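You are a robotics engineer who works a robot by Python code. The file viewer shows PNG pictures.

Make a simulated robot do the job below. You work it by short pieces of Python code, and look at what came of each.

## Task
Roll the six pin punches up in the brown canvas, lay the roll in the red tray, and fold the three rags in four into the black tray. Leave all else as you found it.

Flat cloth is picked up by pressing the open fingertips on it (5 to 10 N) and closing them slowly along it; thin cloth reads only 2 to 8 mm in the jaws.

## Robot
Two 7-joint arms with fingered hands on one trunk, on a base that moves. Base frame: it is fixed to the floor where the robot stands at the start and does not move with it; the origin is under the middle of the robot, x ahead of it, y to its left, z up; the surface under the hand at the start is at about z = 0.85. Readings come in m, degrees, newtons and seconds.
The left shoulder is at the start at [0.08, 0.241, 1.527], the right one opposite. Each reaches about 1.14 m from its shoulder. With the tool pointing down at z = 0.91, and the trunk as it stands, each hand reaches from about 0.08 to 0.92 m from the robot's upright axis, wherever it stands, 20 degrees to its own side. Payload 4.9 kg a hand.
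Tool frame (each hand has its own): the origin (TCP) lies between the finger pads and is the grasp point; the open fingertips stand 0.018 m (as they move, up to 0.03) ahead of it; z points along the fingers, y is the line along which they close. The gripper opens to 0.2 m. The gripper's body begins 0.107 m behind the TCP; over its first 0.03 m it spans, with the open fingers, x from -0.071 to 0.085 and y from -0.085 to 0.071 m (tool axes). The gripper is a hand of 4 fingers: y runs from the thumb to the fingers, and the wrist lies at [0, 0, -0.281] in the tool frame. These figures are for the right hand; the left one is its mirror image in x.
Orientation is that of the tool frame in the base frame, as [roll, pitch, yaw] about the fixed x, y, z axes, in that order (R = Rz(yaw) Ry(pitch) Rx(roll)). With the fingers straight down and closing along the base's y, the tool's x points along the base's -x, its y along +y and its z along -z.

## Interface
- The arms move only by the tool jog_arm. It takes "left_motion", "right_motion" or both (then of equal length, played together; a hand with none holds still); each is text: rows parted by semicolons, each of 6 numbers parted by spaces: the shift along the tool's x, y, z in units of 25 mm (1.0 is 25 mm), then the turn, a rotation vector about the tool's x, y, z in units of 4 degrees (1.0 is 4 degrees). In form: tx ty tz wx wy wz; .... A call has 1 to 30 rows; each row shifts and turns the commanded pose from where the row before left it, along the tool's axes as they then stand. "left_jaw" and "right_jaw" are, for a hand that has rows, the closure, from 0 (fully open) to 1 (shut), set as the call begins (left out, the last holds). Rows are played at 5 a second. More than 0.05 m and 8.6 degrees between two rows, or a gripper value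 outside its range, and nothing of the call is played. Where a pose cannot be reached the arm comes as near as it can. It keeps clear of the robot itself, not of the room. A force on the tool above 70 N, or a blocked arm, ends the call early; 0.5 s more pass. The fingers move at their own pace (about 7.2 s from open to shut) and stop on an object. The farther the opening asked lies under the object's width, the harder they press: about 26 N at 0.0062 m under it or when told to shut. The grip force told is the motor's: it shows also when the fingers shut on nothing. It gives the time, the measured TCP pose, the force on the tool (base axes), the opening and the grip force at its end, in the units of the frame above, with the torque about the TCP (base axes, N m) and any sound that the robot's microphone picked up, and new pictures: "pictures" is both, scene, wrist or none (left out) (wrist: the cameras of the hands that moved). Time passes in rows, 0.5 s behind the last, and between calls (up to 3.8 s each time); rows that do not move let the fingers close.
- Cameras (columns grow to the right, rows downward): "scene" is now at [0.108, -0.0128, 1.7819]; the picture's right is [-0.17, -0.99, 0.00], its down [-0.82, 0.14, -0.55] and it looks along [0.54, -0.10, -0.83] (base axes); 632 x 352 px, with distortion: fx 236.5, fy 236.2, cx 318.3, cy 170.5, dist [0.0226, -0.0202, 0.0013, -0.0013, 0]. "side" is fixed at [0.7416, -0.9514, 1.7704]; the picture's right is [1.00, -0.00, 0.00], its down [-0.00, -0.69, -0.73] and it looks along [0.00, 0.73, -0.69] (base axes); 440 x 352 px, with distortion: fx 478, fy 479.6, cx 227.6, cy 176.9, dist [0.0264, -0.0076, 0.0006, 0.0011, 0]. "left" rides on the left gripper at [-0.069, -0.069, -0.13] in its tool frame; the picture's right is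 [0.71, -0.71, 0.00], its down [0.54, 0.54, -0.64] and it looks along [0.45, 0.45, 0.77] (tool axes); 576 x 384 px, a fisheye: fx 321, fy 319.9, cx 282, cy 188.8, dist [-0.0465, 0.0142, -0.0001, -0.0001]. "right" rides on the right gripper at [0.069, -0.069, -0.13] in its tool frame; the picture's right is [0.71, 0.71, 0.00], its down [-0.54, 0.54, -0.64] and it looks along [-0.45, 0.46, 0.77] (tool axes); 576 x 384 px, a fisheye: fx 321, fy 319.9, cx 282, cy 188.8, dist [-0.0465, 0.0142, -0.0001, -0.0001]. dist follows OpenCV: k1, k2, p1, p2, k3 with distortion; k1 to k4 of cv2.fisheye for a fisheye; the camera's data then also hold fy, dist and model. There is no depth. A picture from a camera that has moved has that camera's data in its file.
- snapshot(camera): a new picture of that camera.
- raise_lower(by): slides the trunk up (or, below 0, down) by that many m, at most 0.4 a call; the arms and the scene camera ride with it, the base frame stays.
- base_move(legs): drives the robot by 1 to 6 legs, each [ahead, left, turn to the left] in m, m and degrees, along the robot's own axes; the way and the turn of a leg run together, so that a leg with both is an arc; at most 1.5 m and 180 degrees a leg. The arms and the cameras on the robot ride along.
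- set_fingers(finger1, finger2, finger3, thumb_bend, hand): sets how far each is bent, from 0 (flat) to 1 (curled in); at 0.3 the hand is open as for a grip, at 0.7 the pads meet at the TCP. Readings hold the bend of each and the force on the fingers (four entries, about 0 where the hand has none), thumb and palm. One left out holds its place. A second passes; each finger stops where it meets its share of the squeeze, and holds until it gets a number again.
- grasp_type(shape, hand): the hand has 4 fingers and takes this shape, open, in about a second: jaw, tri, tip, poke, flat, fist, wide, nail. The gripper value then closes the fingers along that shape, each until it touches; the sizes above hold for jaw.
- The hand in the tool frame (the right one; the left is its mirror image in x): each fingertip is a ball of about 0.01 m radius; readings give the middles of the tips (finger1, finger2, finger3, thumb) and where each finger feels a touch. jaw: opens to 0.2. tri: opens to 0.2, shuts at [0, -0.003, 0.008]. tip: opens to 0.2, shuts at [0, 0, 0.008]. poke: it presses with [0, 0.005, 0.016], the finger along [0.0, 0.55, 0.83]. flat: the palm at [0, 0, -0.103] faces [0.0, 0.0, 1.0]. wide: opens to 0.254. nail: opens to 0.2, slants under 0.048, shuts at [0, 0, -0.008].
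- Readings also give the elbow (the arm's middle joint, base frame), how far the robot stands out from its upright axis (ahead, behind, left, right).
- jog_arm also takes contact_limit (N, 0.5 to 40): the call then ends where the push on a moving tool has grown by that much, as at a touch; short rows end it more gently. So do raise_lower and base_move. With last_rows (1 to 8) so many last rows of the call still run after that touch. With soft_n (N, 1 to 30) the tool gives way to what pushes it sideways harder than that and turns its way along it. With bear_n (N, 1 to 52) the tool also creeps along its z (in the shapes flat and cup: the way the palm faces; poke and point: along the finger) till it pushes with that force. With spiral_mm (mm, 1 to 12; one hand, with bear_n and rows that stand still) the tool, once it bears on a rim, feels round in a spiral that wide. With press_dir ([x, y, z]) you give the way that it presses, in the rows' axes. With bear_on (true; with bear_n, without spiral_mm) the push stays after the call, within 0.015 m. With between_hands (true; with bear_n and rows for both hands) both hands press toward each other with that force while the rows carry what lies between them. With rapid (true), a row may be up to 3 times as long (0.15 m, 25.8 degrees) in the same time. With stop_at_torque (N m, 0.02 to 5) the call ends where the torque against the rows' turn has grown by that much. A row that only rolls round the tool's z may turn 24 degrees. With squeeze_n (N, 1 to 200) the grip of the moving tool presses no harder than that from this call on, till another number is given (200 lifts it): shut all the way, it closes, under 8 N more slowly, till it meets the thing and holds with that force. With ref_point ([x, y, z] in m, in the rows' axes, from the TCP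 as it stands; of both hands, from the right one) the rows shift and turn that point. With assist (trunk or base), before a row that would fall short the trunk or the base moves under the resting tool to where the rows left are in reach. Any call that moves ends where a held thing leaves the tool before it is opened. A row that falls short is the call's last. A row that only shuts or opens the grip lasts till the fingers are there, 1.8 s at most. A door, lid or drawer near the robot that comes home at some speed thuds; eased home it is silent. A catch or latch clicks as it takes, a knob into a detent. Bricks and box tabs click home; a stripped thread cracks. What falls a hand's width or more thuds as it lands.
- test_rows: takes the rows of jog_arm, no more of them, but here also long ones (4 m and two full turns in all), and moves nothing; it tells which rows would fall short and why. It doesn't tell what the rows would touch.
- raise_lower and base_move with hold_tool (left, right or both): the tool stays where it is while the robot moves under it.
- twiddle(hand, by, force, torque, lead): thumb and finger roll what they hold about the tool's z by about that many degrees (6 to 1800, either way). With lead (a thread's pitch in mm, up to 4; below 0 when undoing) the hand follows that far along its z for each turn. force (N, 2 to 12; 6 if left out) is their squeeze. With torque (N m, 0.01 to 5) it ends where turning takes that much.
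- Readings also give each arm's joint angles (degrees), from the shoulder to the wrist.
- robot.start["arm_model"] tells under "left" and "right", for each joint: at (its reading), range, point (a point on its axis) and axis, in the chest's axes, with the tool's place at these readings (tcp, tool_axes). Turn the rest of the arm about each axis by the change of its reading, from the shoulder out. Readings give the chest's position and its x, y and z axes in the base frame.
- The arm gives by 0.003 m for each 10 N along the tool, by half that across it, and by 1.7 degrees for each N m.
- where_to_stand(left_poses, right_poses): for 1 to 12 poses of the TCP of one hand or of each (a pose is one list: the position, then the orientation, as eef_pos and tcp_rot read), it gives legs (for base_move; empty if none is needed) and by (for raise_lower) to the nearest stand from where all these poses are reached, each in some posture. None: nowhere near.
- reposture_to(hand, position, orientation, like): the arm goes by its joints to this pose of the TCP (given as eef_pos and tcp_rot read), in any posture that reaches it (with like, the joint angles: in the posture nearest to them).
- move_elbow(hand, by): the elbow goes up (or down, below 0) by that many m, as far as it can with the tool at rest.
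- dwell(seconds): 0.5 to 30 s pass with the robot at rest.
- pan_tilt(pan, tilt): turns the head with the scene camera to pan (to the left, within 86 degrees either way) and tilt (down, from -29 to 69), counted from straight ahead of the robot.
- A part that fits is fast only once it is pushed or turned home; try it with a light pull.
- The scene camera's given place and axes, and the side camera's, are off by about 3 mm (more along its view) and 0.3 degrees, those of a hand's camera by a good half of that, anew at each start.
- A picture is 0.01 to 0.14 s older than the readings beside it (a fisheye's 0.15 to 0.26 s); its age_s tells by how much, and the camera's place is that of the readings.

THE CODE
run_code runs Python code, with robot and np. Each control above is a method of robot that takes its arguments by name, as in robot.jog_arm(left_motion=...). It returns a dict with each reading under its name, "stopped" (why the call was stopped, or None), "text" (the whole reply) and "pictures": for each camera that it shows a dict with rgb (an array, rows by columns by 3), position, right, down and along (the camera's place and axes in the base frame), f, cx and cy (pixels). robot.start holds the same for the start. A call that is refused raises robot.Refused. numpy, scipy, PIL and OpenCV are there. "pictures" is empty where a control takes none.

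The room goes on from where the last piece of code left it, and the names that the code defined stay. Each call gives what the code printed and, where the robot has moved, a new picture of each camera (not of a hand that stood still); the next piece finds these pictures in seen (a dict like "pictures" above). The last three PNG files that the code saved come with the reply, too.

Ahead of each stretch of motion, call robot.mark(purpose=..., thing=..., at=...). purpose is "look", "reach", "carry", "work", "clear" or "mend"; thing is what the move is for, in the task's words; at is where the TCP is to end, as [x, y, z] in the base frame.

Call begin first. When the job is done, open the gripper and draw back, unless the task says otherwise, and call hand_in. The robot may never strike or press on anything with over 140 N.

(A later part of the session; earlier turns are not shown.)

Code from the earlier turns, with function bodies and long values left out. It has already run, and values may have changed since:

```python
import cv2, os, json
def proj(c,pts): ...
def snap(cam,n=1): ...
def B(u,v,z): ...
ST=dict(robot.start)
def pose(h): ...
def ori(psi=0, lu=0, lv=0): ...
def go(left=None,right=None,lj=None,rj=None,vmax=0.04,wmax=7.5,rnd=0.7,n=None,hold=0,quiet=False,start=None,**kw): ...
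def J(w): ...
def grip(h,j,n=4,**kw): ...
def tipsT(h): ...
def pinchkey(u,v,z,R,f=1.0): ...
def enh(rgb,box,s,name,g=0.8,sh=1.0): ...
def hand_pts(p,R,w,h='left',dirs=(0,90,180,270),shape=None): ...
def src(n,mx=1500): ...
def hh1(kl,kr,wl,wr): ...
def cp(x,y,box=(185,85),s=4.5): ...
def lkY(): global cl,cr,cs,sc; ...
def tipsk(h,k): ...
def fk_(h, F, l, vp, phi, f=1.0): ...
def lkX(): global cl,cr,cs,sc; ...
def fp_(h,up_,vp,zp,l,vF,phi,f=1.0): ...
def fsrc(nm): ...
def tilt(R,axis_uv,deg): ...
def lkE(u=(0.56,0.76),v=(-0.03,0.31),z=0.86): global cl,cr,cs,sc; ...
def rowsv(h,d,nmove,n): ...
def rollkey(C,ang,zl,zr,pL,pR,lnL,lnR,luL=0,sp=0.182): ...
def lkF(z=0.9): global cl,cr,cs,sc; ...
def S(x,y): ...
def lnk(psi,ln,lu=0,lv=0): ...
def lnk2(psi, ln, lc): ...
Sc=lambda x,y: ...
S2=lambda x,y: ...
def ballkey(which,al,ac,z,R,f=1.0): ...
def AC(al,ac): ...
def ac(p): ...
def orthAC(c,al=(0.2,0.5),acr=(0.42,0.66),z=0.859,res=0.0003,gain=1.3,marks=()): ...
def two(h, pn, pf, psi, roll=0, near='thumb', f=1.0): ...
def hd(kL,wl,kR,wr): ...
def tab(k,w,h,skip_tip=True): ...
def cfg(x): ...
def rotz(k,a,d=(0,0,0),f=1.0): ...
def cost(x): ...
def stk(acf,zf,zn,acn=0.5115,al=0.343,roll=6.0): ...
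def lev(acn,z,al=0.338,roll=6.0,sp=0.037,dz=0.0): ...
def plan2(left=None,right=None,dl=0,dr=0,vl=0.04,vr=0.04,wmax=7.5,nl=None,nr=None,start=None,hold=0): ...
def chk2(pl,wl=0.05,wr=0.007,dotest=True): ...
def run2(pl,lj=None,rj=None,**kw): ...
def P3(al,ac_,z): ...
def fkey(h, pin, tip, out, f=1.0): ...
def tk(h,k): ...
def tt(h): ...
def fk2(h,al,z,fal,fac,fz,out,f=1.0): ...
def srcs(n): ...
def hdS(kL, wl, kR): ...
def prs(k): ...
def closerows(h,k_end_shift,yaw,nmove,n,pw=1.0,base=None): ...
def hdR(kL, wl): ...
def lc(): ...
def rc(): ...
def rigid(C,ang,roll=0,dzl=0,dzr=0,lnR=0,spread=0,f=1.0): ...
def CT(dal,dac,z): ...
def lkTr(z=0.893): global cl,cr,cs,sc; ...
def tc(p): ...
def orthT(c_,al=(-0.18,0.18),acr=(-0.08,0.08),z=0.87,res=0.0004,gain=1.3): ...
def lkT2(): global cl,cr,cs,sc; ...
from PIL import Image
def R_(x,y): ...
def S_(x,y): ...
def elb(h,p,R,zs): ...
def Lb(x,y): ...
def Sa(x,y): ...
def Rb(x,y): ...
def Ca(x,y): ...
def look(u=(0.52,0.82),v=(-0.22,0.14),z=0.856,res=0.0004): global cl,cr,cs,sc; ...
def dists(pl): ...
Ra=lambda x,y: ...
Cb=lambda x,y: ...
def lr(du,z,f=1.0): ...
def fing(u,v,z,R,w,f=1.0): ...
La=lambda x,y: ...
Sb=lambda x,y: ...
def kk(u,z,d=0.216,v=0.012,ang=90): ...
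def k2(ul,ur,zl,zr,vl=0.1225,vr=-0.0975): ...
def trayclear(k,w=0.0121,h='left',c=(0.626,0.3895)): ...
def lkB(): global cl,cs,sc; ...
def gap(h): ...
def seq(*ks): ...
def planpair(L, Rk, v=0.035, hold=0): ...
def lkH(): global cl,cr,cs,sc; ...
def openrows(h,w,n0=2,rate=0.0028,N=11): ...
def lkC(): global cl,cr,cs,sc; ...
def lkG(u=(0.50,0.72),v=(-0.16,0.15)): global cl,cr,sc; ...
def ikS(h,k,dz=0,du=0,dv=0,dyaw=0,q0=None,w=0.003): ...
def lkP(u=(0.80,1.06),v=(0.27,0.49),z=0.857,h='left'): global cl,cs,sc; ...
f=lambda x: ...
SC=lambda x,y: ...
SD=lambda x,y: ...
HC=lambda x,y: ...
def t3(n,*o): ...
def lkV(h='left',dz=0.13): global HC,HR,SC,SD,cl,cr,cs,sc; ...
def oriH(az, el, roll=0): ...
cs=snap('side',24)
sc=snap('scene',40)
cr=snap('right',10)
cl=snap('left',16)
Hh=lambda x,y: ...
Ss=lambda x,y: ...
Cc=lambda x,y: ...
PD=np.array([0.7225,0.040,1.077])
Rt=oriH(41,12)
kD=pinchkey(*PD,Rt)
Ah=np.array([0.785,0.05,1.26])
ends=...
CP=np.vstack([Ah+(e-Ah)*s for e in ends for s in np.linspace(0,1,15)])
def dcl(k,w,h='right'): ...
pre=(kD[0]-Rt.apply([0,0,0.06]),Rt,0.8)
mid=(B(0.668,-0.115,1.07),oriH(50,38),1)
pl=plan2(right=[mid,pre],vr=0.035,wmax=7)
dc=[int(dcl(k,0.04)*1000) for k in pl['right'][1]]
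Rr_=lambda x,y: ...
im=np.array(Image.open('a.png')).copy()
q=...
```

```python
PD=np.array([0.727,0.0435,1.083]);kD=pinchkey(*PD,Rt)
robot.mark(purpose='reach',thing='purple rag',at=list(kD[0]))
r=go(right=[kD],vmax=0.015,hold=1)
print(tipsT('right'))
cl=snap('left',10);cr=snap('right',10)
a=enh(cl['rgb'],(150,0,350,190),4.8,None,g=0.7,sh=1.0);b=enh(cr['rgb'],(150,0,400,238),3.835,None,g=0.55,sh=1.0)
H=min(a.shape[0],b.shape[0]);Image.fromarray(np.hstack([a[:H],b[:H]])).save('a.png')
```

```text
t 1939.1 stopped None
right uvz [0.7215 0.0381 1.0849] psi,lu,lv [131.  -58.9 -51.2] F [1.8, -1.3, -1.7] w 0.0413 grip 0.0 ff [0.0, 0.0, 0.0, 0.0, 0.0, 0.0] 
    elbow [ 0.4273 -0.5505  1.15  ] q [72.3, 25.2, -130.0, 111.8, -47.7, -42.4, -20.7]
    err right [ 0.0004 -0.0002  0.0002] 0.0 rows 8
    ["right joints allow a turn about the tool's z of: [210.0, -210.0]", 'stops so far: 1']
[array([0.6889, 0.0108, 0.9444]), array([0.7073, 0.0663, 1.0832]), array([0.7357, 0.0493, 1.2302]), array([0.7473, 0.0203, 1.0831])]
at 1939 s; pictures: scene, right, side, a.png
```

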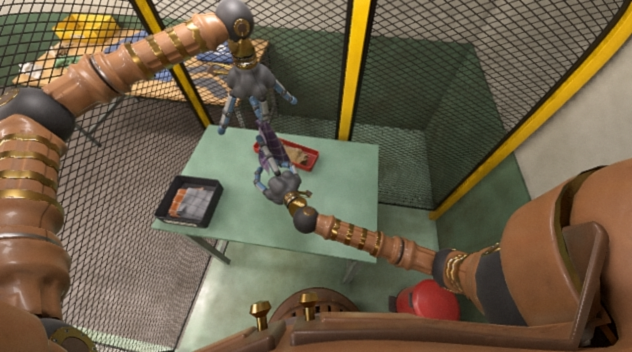

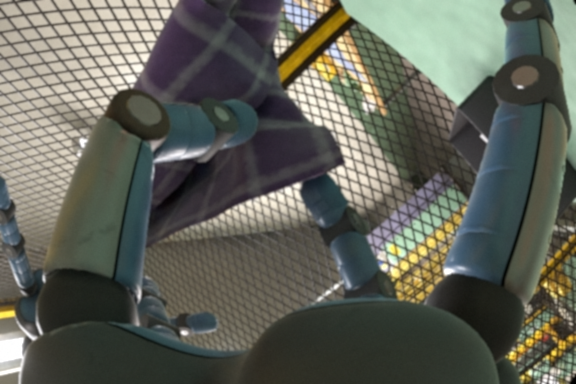

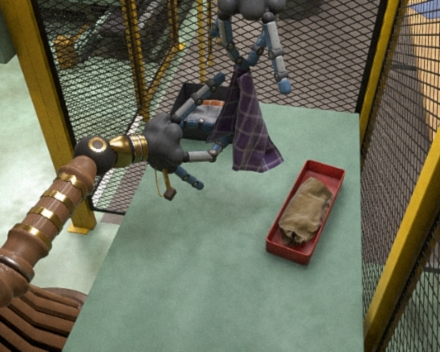

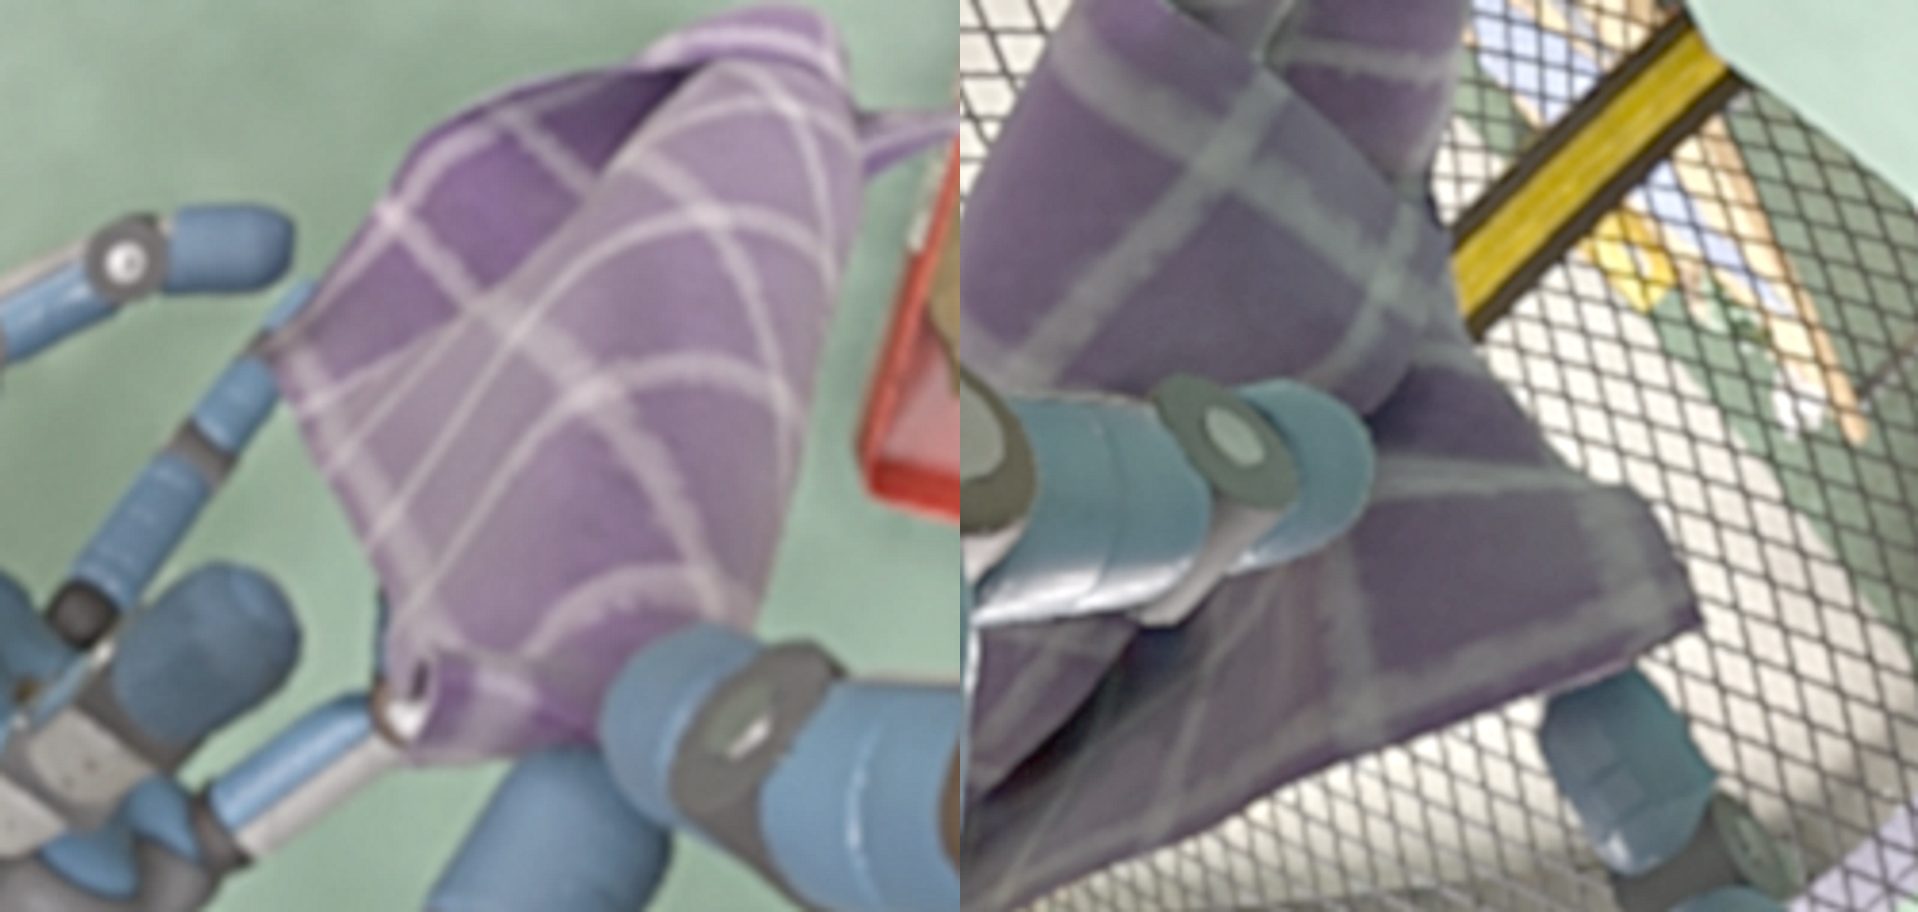

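```python
r=grip('right',1.0,9)
print(gap('right'),gap('left'))
cl=snap('left',10);cr=snap('right',10)
a=enh(cl['rgb'],(150,0,350,190),4.8,None,g=0.7,sh=1.0);b=enh(cr['rgb'],(150,0,400,238),3.835,None,g=0.55,sh=1.0)
H=min(a.shape[0],b.shape[0]);Image.fromarray(np.hstack([a[:H],b[:H]])).save('a.png')
```

```text
t 1943.0 stopped None
right uvz [0.7214 0.0383 1.0849] psi,lu,lv [131.1 -58.8 -51.3] F [1.8, -1.3, -1.8] w 0.0 grip 25.6 ff [0.1, 0.0, 0.1, 0.0, 0.0, 0.0] 
    elbow [ 0.4273 -0.5505  1.15  ] q [72.3, 25.2, -130.0, 111.8, -47.7, -42.4, -20.7]
   tips [[0.1155, -0.0001, 0.0057], [0.0002, 0.0072, 0.0117], [-0.1161, 0.0008, 0.0057], [0.0004, -0.0084, 0.0107]]
0.0156 0.0173
at 1943 s; pictures: scene, right, side, a.png
```

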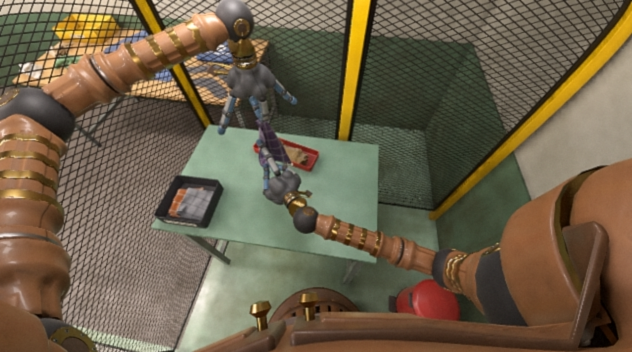

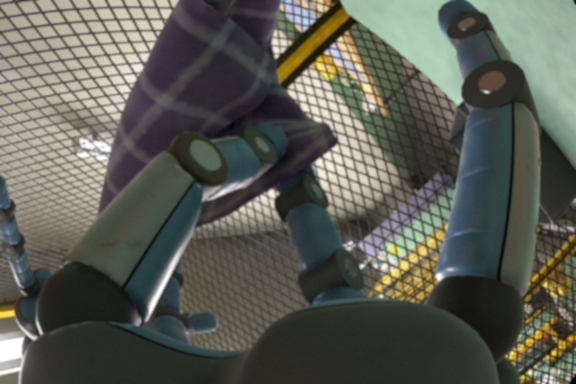

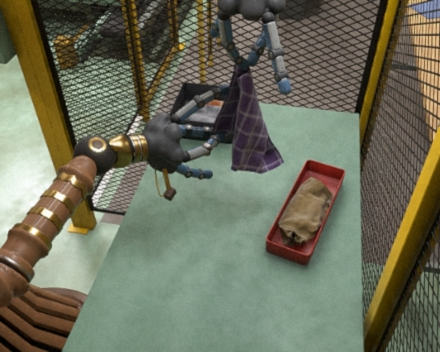

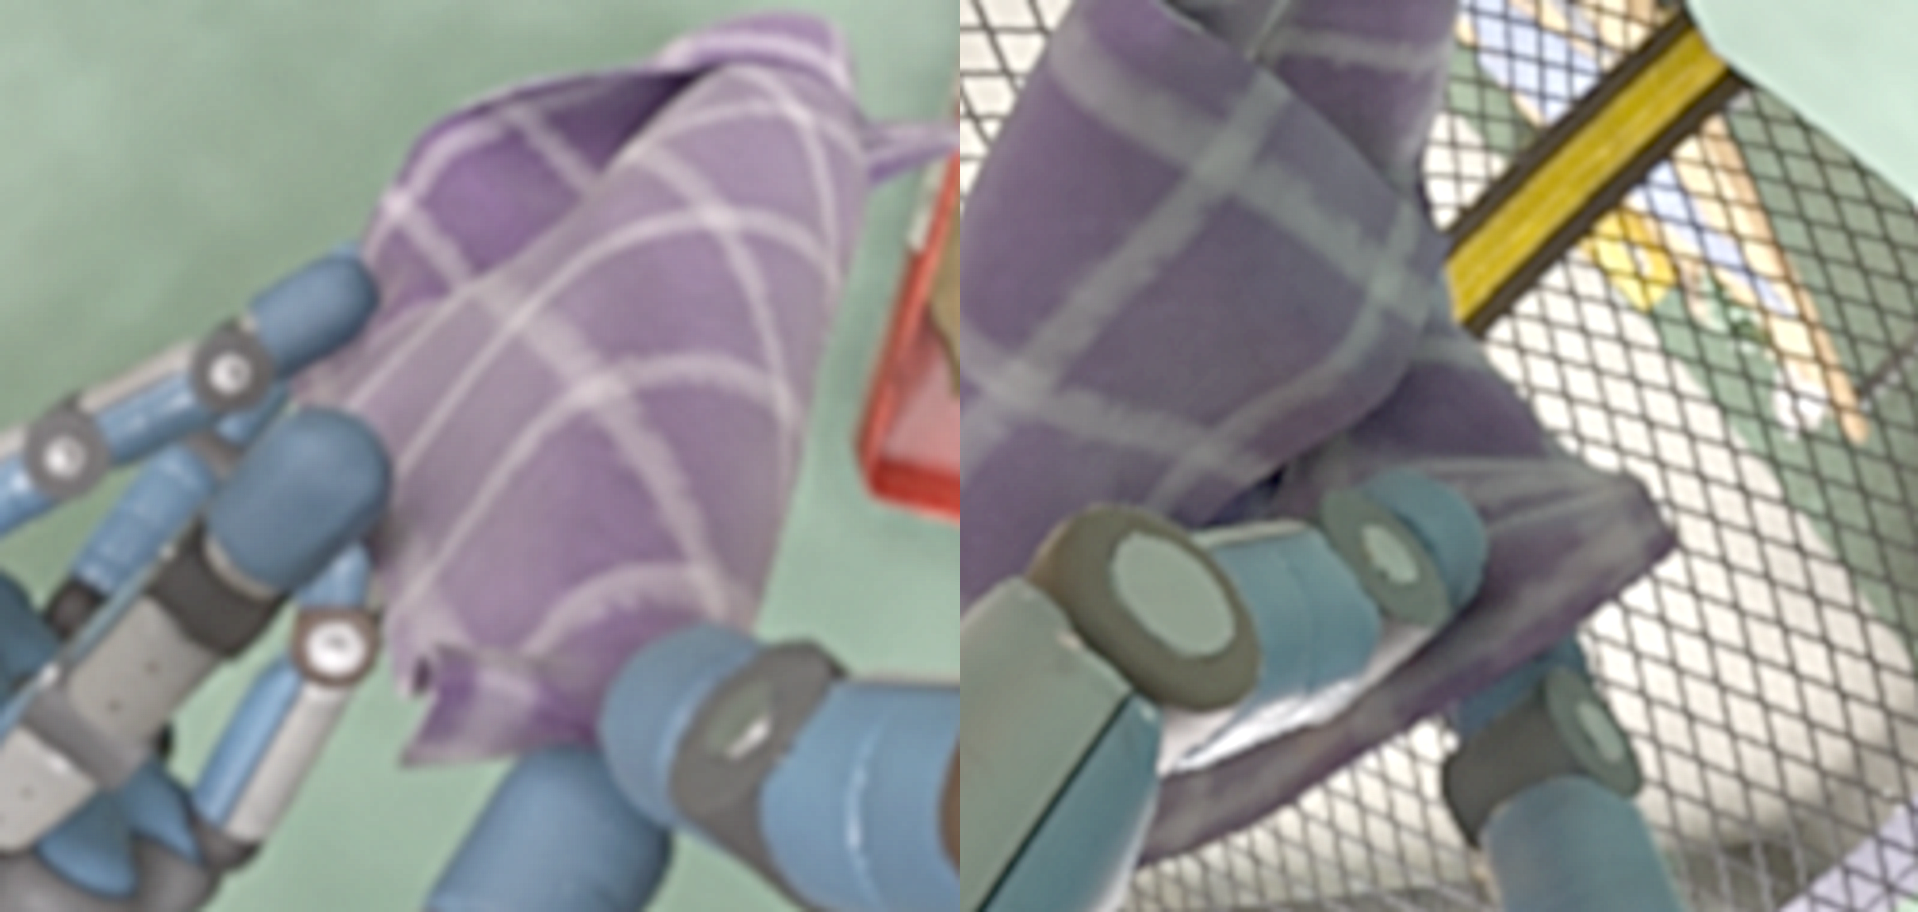

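```python
def two(mid,az,el,d,Rl,Rr,f=1.0):
    e=np.array([np.cos(np.radians(az))*np.cos(np.radians(el)),np.sin(np.radians(az))*np.cos(np.radians(el)),np.sin(np.radians(el))])*d/2
    a=np.array(mid)+e;b=np.array(mid)-e
    return pinchkey(*a,Rl,f),pinchkey(*b,Rr,f)
ks=[two((0.76,0.035,1.175),25,68,0.193,ori(280),oriH(45,17)),
    two((0.76,0.02,1.17),50,58,0.190,ori(345),oriH(52,28)),
    two((0.76,0.0,1.16),70,42,0.187,ori(400),oriH(60,45)),
    two((0.765,-0.015,1.14),85,20,0.185,ori(435),oriH(68,68)),
    two((0.77,-0.03,1.125),90,0,0.184,ori(448),oriH(72,90))]
pl=planpair(*seq(*ks),v=0.03)
dists(pl);chk2(pl,0.007,0.007)
for h in('left','right'):
    q=ST[h+'_joint angles'];Q=[]
    for k in pl[h][1]:
        q,e1,e2,el_=ikS(h,k,q0=q);Q.append(np.r_[q,e1,e2])
    print(h);print(np.array(Q)[::4])
```

```text
d [198, 198, 197, 196, 195, 195, 194, 194, 193, 192, 191, 191, 190, 190, 190, 190, 190, 190, 189, 188, 187, 186, 185, 185, 186, 186, 186, 183, 182, 181, 183, 183, 182, 182, 183, 184]
hand-hand [41, 40, 40, 40, 40, 40, 40, 40, 40, 40, 38, 34, 31, 29, 28, 29, 31, 31, 29, 27, 25, 24, 24, 24, 24, 24, 23, 23, 23, 24, 25, 25, 21, 18, 16, 15]
left black,red,table,lf,bf [288.6 222.5 264.  348.1 181.2] [35 35 35 20  7]
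   elbow v 0.297 0.326 q [  32.   60.  -80.   96.   60. -102.  128.]
right black,red,table,lf,bf [256.4 183.2  83.6 495.8 288.3] [ 0 13  0  0 35]
   elbow v -0.65 -0.505 q [  32.   93. -112.  106.   86.  -68.  -69.]
every row is in reach
left
[[  30.   83.  -84.   96.   84.  -96.  -88.    0.    0.]
 [  29.   82.  -84.   96.   83.  -97.  -62.    0.    0.]
 [  29.   82.  -84.   96.   82.  -97.  -35.    0.    0.]
 [  30.   80.  -83.   95.   81.  -98.   -8.    0.    0.]
 [  30.   79.  -83.   95.   80.  -98.   19.    0.    0.]
 [  30.   77.  -82.   96.   78.  -99.   46.    0.    0.]
 [  31.   74.  -81.   96.   75. -100.   73.    0.    0.]
 [  32.   71.  -81.   97.   72. -101.   99.    0.    0.]
 [  33.   65.  -82.   97.   66. -101.  122.    0.    0.]]
right
[[  72.   25. -129.  111.  -47.  -42.  -21.    0.    0.]
 [  72.   28. -129.  114.  -40.  -42.  -25.    0.    0.]
 [  71.   31. -128.  116.  -34.  -43.  -28.    0.    0.]
 [  69.   37. -126.  119.  -24.  -45.  -32.    0.    0.]
 [  66.   43. -124.  122.  -14.  -46.  -34.    0.    0.]
 [  62.   51. -121.  125.   -1.  -49.  -36.    0.    0.]
 [  58.   62. -118.  126.   15.  -50.  -39.    0.    0.]
 [  51.   75. -115.  124.   39.  -51.  -45.    0.    0.]
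 [  41.   87. -111.  115.   70.  -59.  -61.    0.    0.]]
at 1943 s; pictures: scene, side
```

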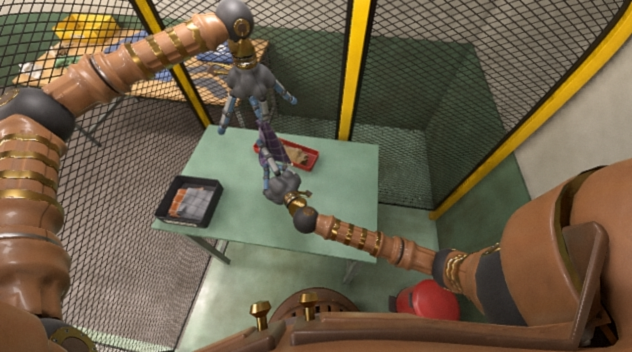

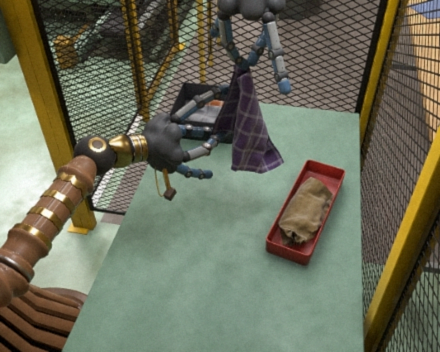

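```python
robot.mark(purpose='work',thing='purple rag',at=list(ks[-1][1][0]))
r=run2(pl)
print(gap('left'),gap('right'))
def lkV2():
    global cs,sc,cl,cr,SC,SD,HC,HR
    cs=snap('side',12);sc=snap('scene',20);cl=snap('left',8);cr=snap('right',8)
    Image.fromarray(np.hstack([enh(c['rgb'],(0,0,576,384),1.72,None,g=0.7,sh=0.6) for c in(cl,cr)])).save('a.png')
    m=(pose('left')[0]+pose('right')[0])/2-[0,0,0.1]
    xs,ys=proj(sc,m)[0].astype(int);a=enh(sc['rgb'],(xs-48,ys-45,xs+48,ys+45),10,None,g=0.7)
    xd,yd=proj(cs,m)[0].astype(int);b=enh(cs['rgb'],(xd-60,yd-64,xd+60,yd+64),900/128,None,g=0.7)
    Image.fromarray(np.hstack([a,b])).save('b.png')
    SC=lambda x,y:(sc,xs-48+x/10-0.5,ys-45+y/10-0.5)
    SD=lambda x,y:(cs,xd-60+(x-960)/7.031-0.5,yd-64+y/7.031-0.5)
    HC=lambda x,y:(cl,x/1.72-0.5,y/1.72-0.5);HR=lambda x,y:(cr,(x-990)/1.72-0.5,y/1.72-0.5)
lkV2()
```

```text
t 1951.9 stopped None
left uvz [0.7702 0.0616 1.1333] psi,lu,lv [87.6  0.   0.1] F [-0.1, -1.5, 0.0] w 0.0 grip 25.6 ff [0.0, 0.0, 0.1, 0.0, 0.0, 0.1] 
    elbow [0.4378 0.3144 1.375 ] q [33.4, 64.2, -84.5, 98.0, 64.7, -98.1, 130.9]
right uvz [ 0.7696 -0.1218  1.1325] psi,lu,lv [161.8  -0.   -0.1] F [1.0, 0.5, -1.6] w 0.0 grip 25.5 ff [0.0, 0.1, 0.0, 0.1, 0.1, 0.0] 
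    elbow [ 0.7471 -0.5035  1.585 ] q [31.8, 94.6, -113.6, 108.1, 86.6, -66.0, -67.6]
    err left [ 0.0002 -0.0004  0.0003] 0.41 rows 36
    err right [-0.0004  0.0002 -0.0005] 0.22 rows 36
    ['stops so far: 1']
0.0184 0.0156
at 1953 s; pictures: scene, right, left, side, a.png, b.png
```

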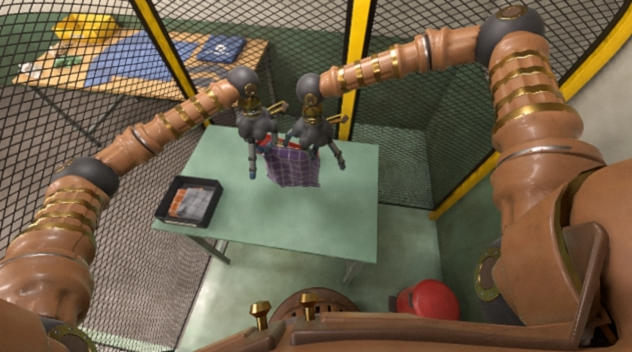

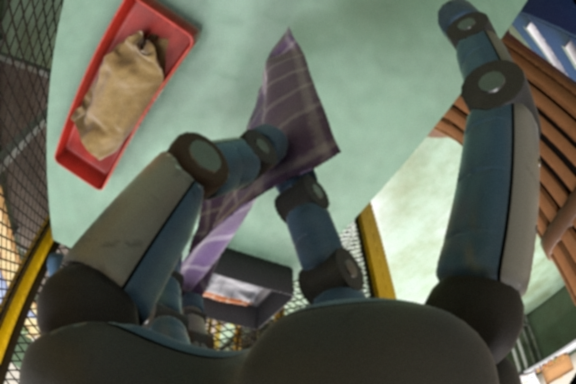

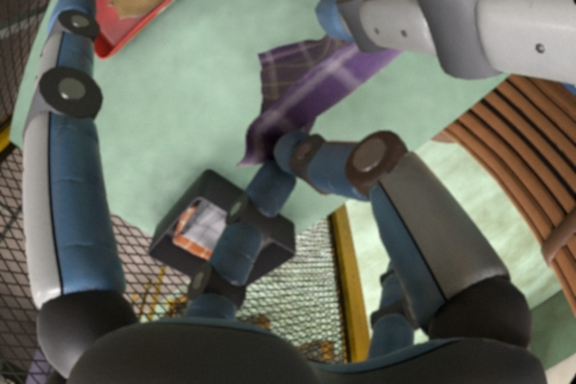

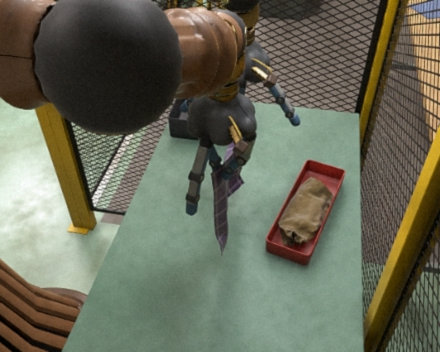

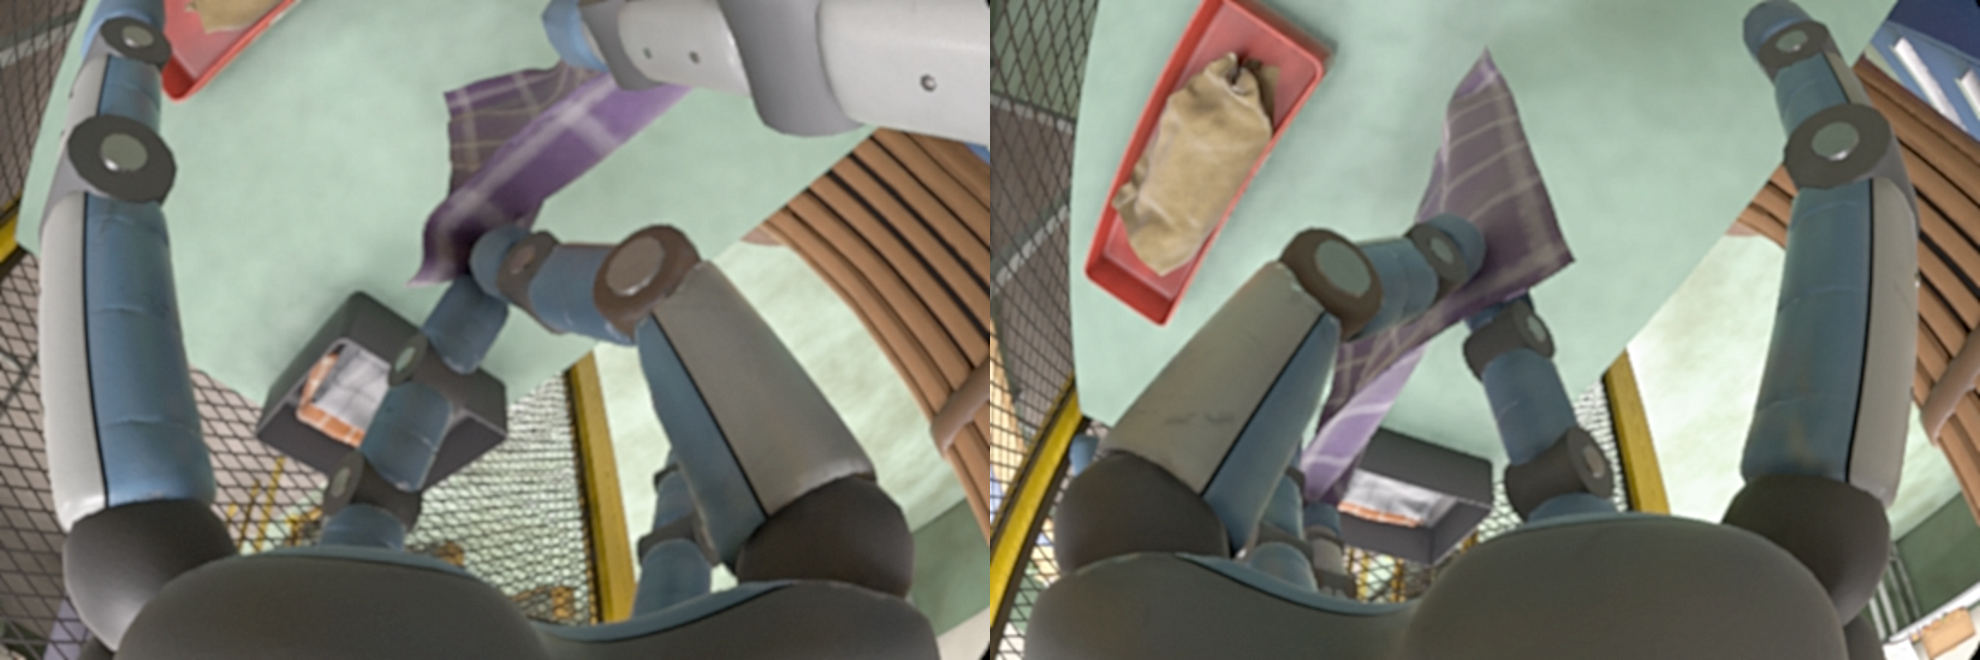

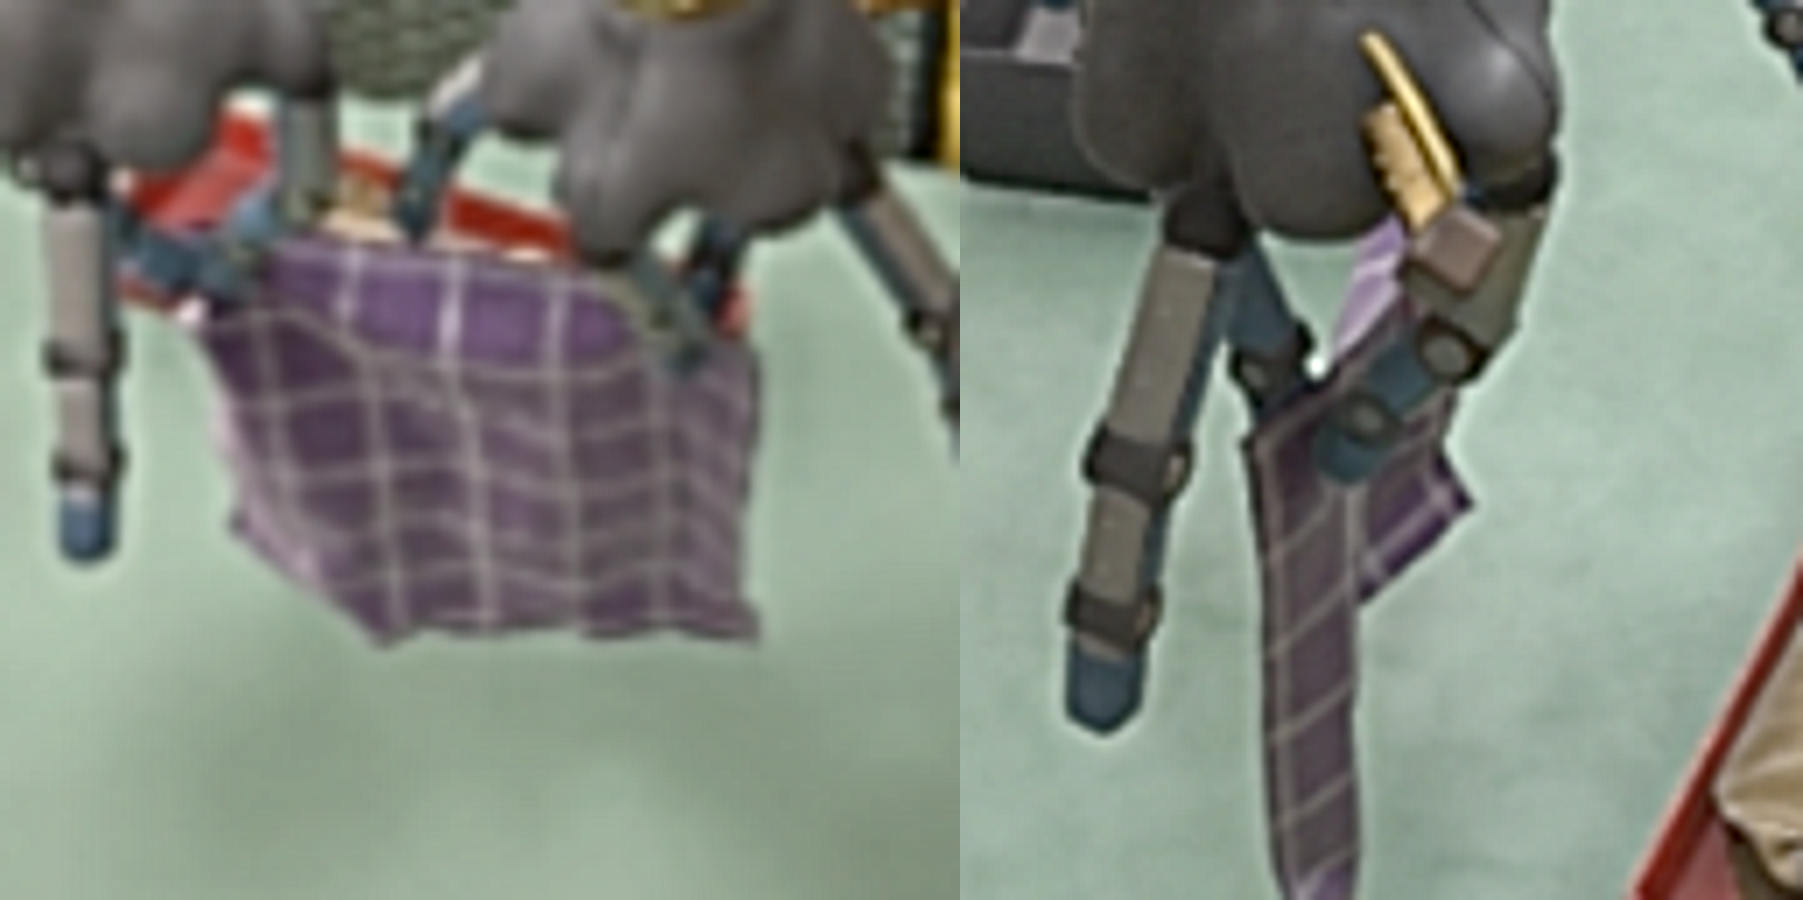

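```python
RL=ori(448);RR=ori(162)
def kp(u,z,d=0.185,v=-0.03,f=1.0): return two((u,v,z),90,0,d,RL,RR,f)
ks=[kp(0.768,1.088),kp(0.725,1.055),kp(0.645,0.99),kp(0.565,0.935),kp(0.51,0.912)]
pl=planpair(*seq(*ks),v=0.025)
dists(pl);chk2(pl,0.007,0.007)
```

```text
d [184, 185, 185, 185, 185, 185, 185, 185, 185, 185, 185, 185, 185, 185, 185, 185]
hand-hand [16, 16, 16, 16, 16, 16, 16, 16, 16, 16, 16, 16, 16, 16, 16, 16]
left black,red,table,lf,bf [159.8 149.6  51.  428.5 203.9] [15  7 15  5  0]
   elbow v 0.31 0.357 q [  66.   52. -125.  119.   41.  -84.  138.]
right black,red,table,lf,bf [262.3 189.8  51.  537.7 289.2] [15  4 15  0  0]
   elbow v -0.499 -0.426 q [  21.   71. -131.  117.   51.  -66.  -32.]
every row is in reach
at 1953 s; pictures: scene, side
```

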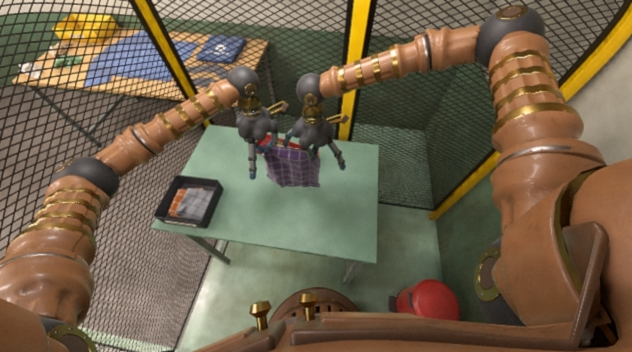

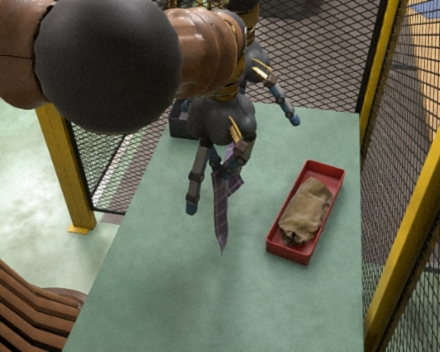

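```python
robot.mark(purpose='work',thing='purple rag',at=list(ks[-1][1][0]))
r=run2(pl)
print(gap('left'),gap('right'))
look(u=(0.46,0.80),v=(-0.20,0.16),z=0.853,res=0.0004)
```

```text
t 1957.0 stopped None
left uvz [0.5093 0.0617 0.9205] psi,lu,lv [88.1  0.4 -0.2] F [0.2, 0.1, -0.7] w 0.0 grip 25.8 ff [0.0, 0.0, 0.0, 0.0, 0.0, 0.1] 
    elbow [0.2253 0.354  1.271 ] q [65.6, 51.6, -124.7, 119.0, 40.3, -85.3, 138.2]
right uvz [ 0.5094 -0.1228  0.9199] psi,lu,lv [162.2   0.1  -0.1] F [0.5, 1.1, -0.2] w 0.0 grip 25.7 ff [0.0, 0.1, 0.0, 0.0, 0.0, 0.1] 
    elbow [ 0.7186 -0.4254  1.395 ] q [21.1, 70.9, -131.8, 117.3, 50.4, -65.7, -31.7]
    err left [-0.0007 -0.0008  0.0005] 0.46 rows 16
    err right [-0.0006 -0.0003 -0.0001] 0.25 rows 16
    ['stops so far: 1']
0.0184 0.0156
at 1957 s; pictures: scene, right, left, side, a.png, b.png, c.png
```

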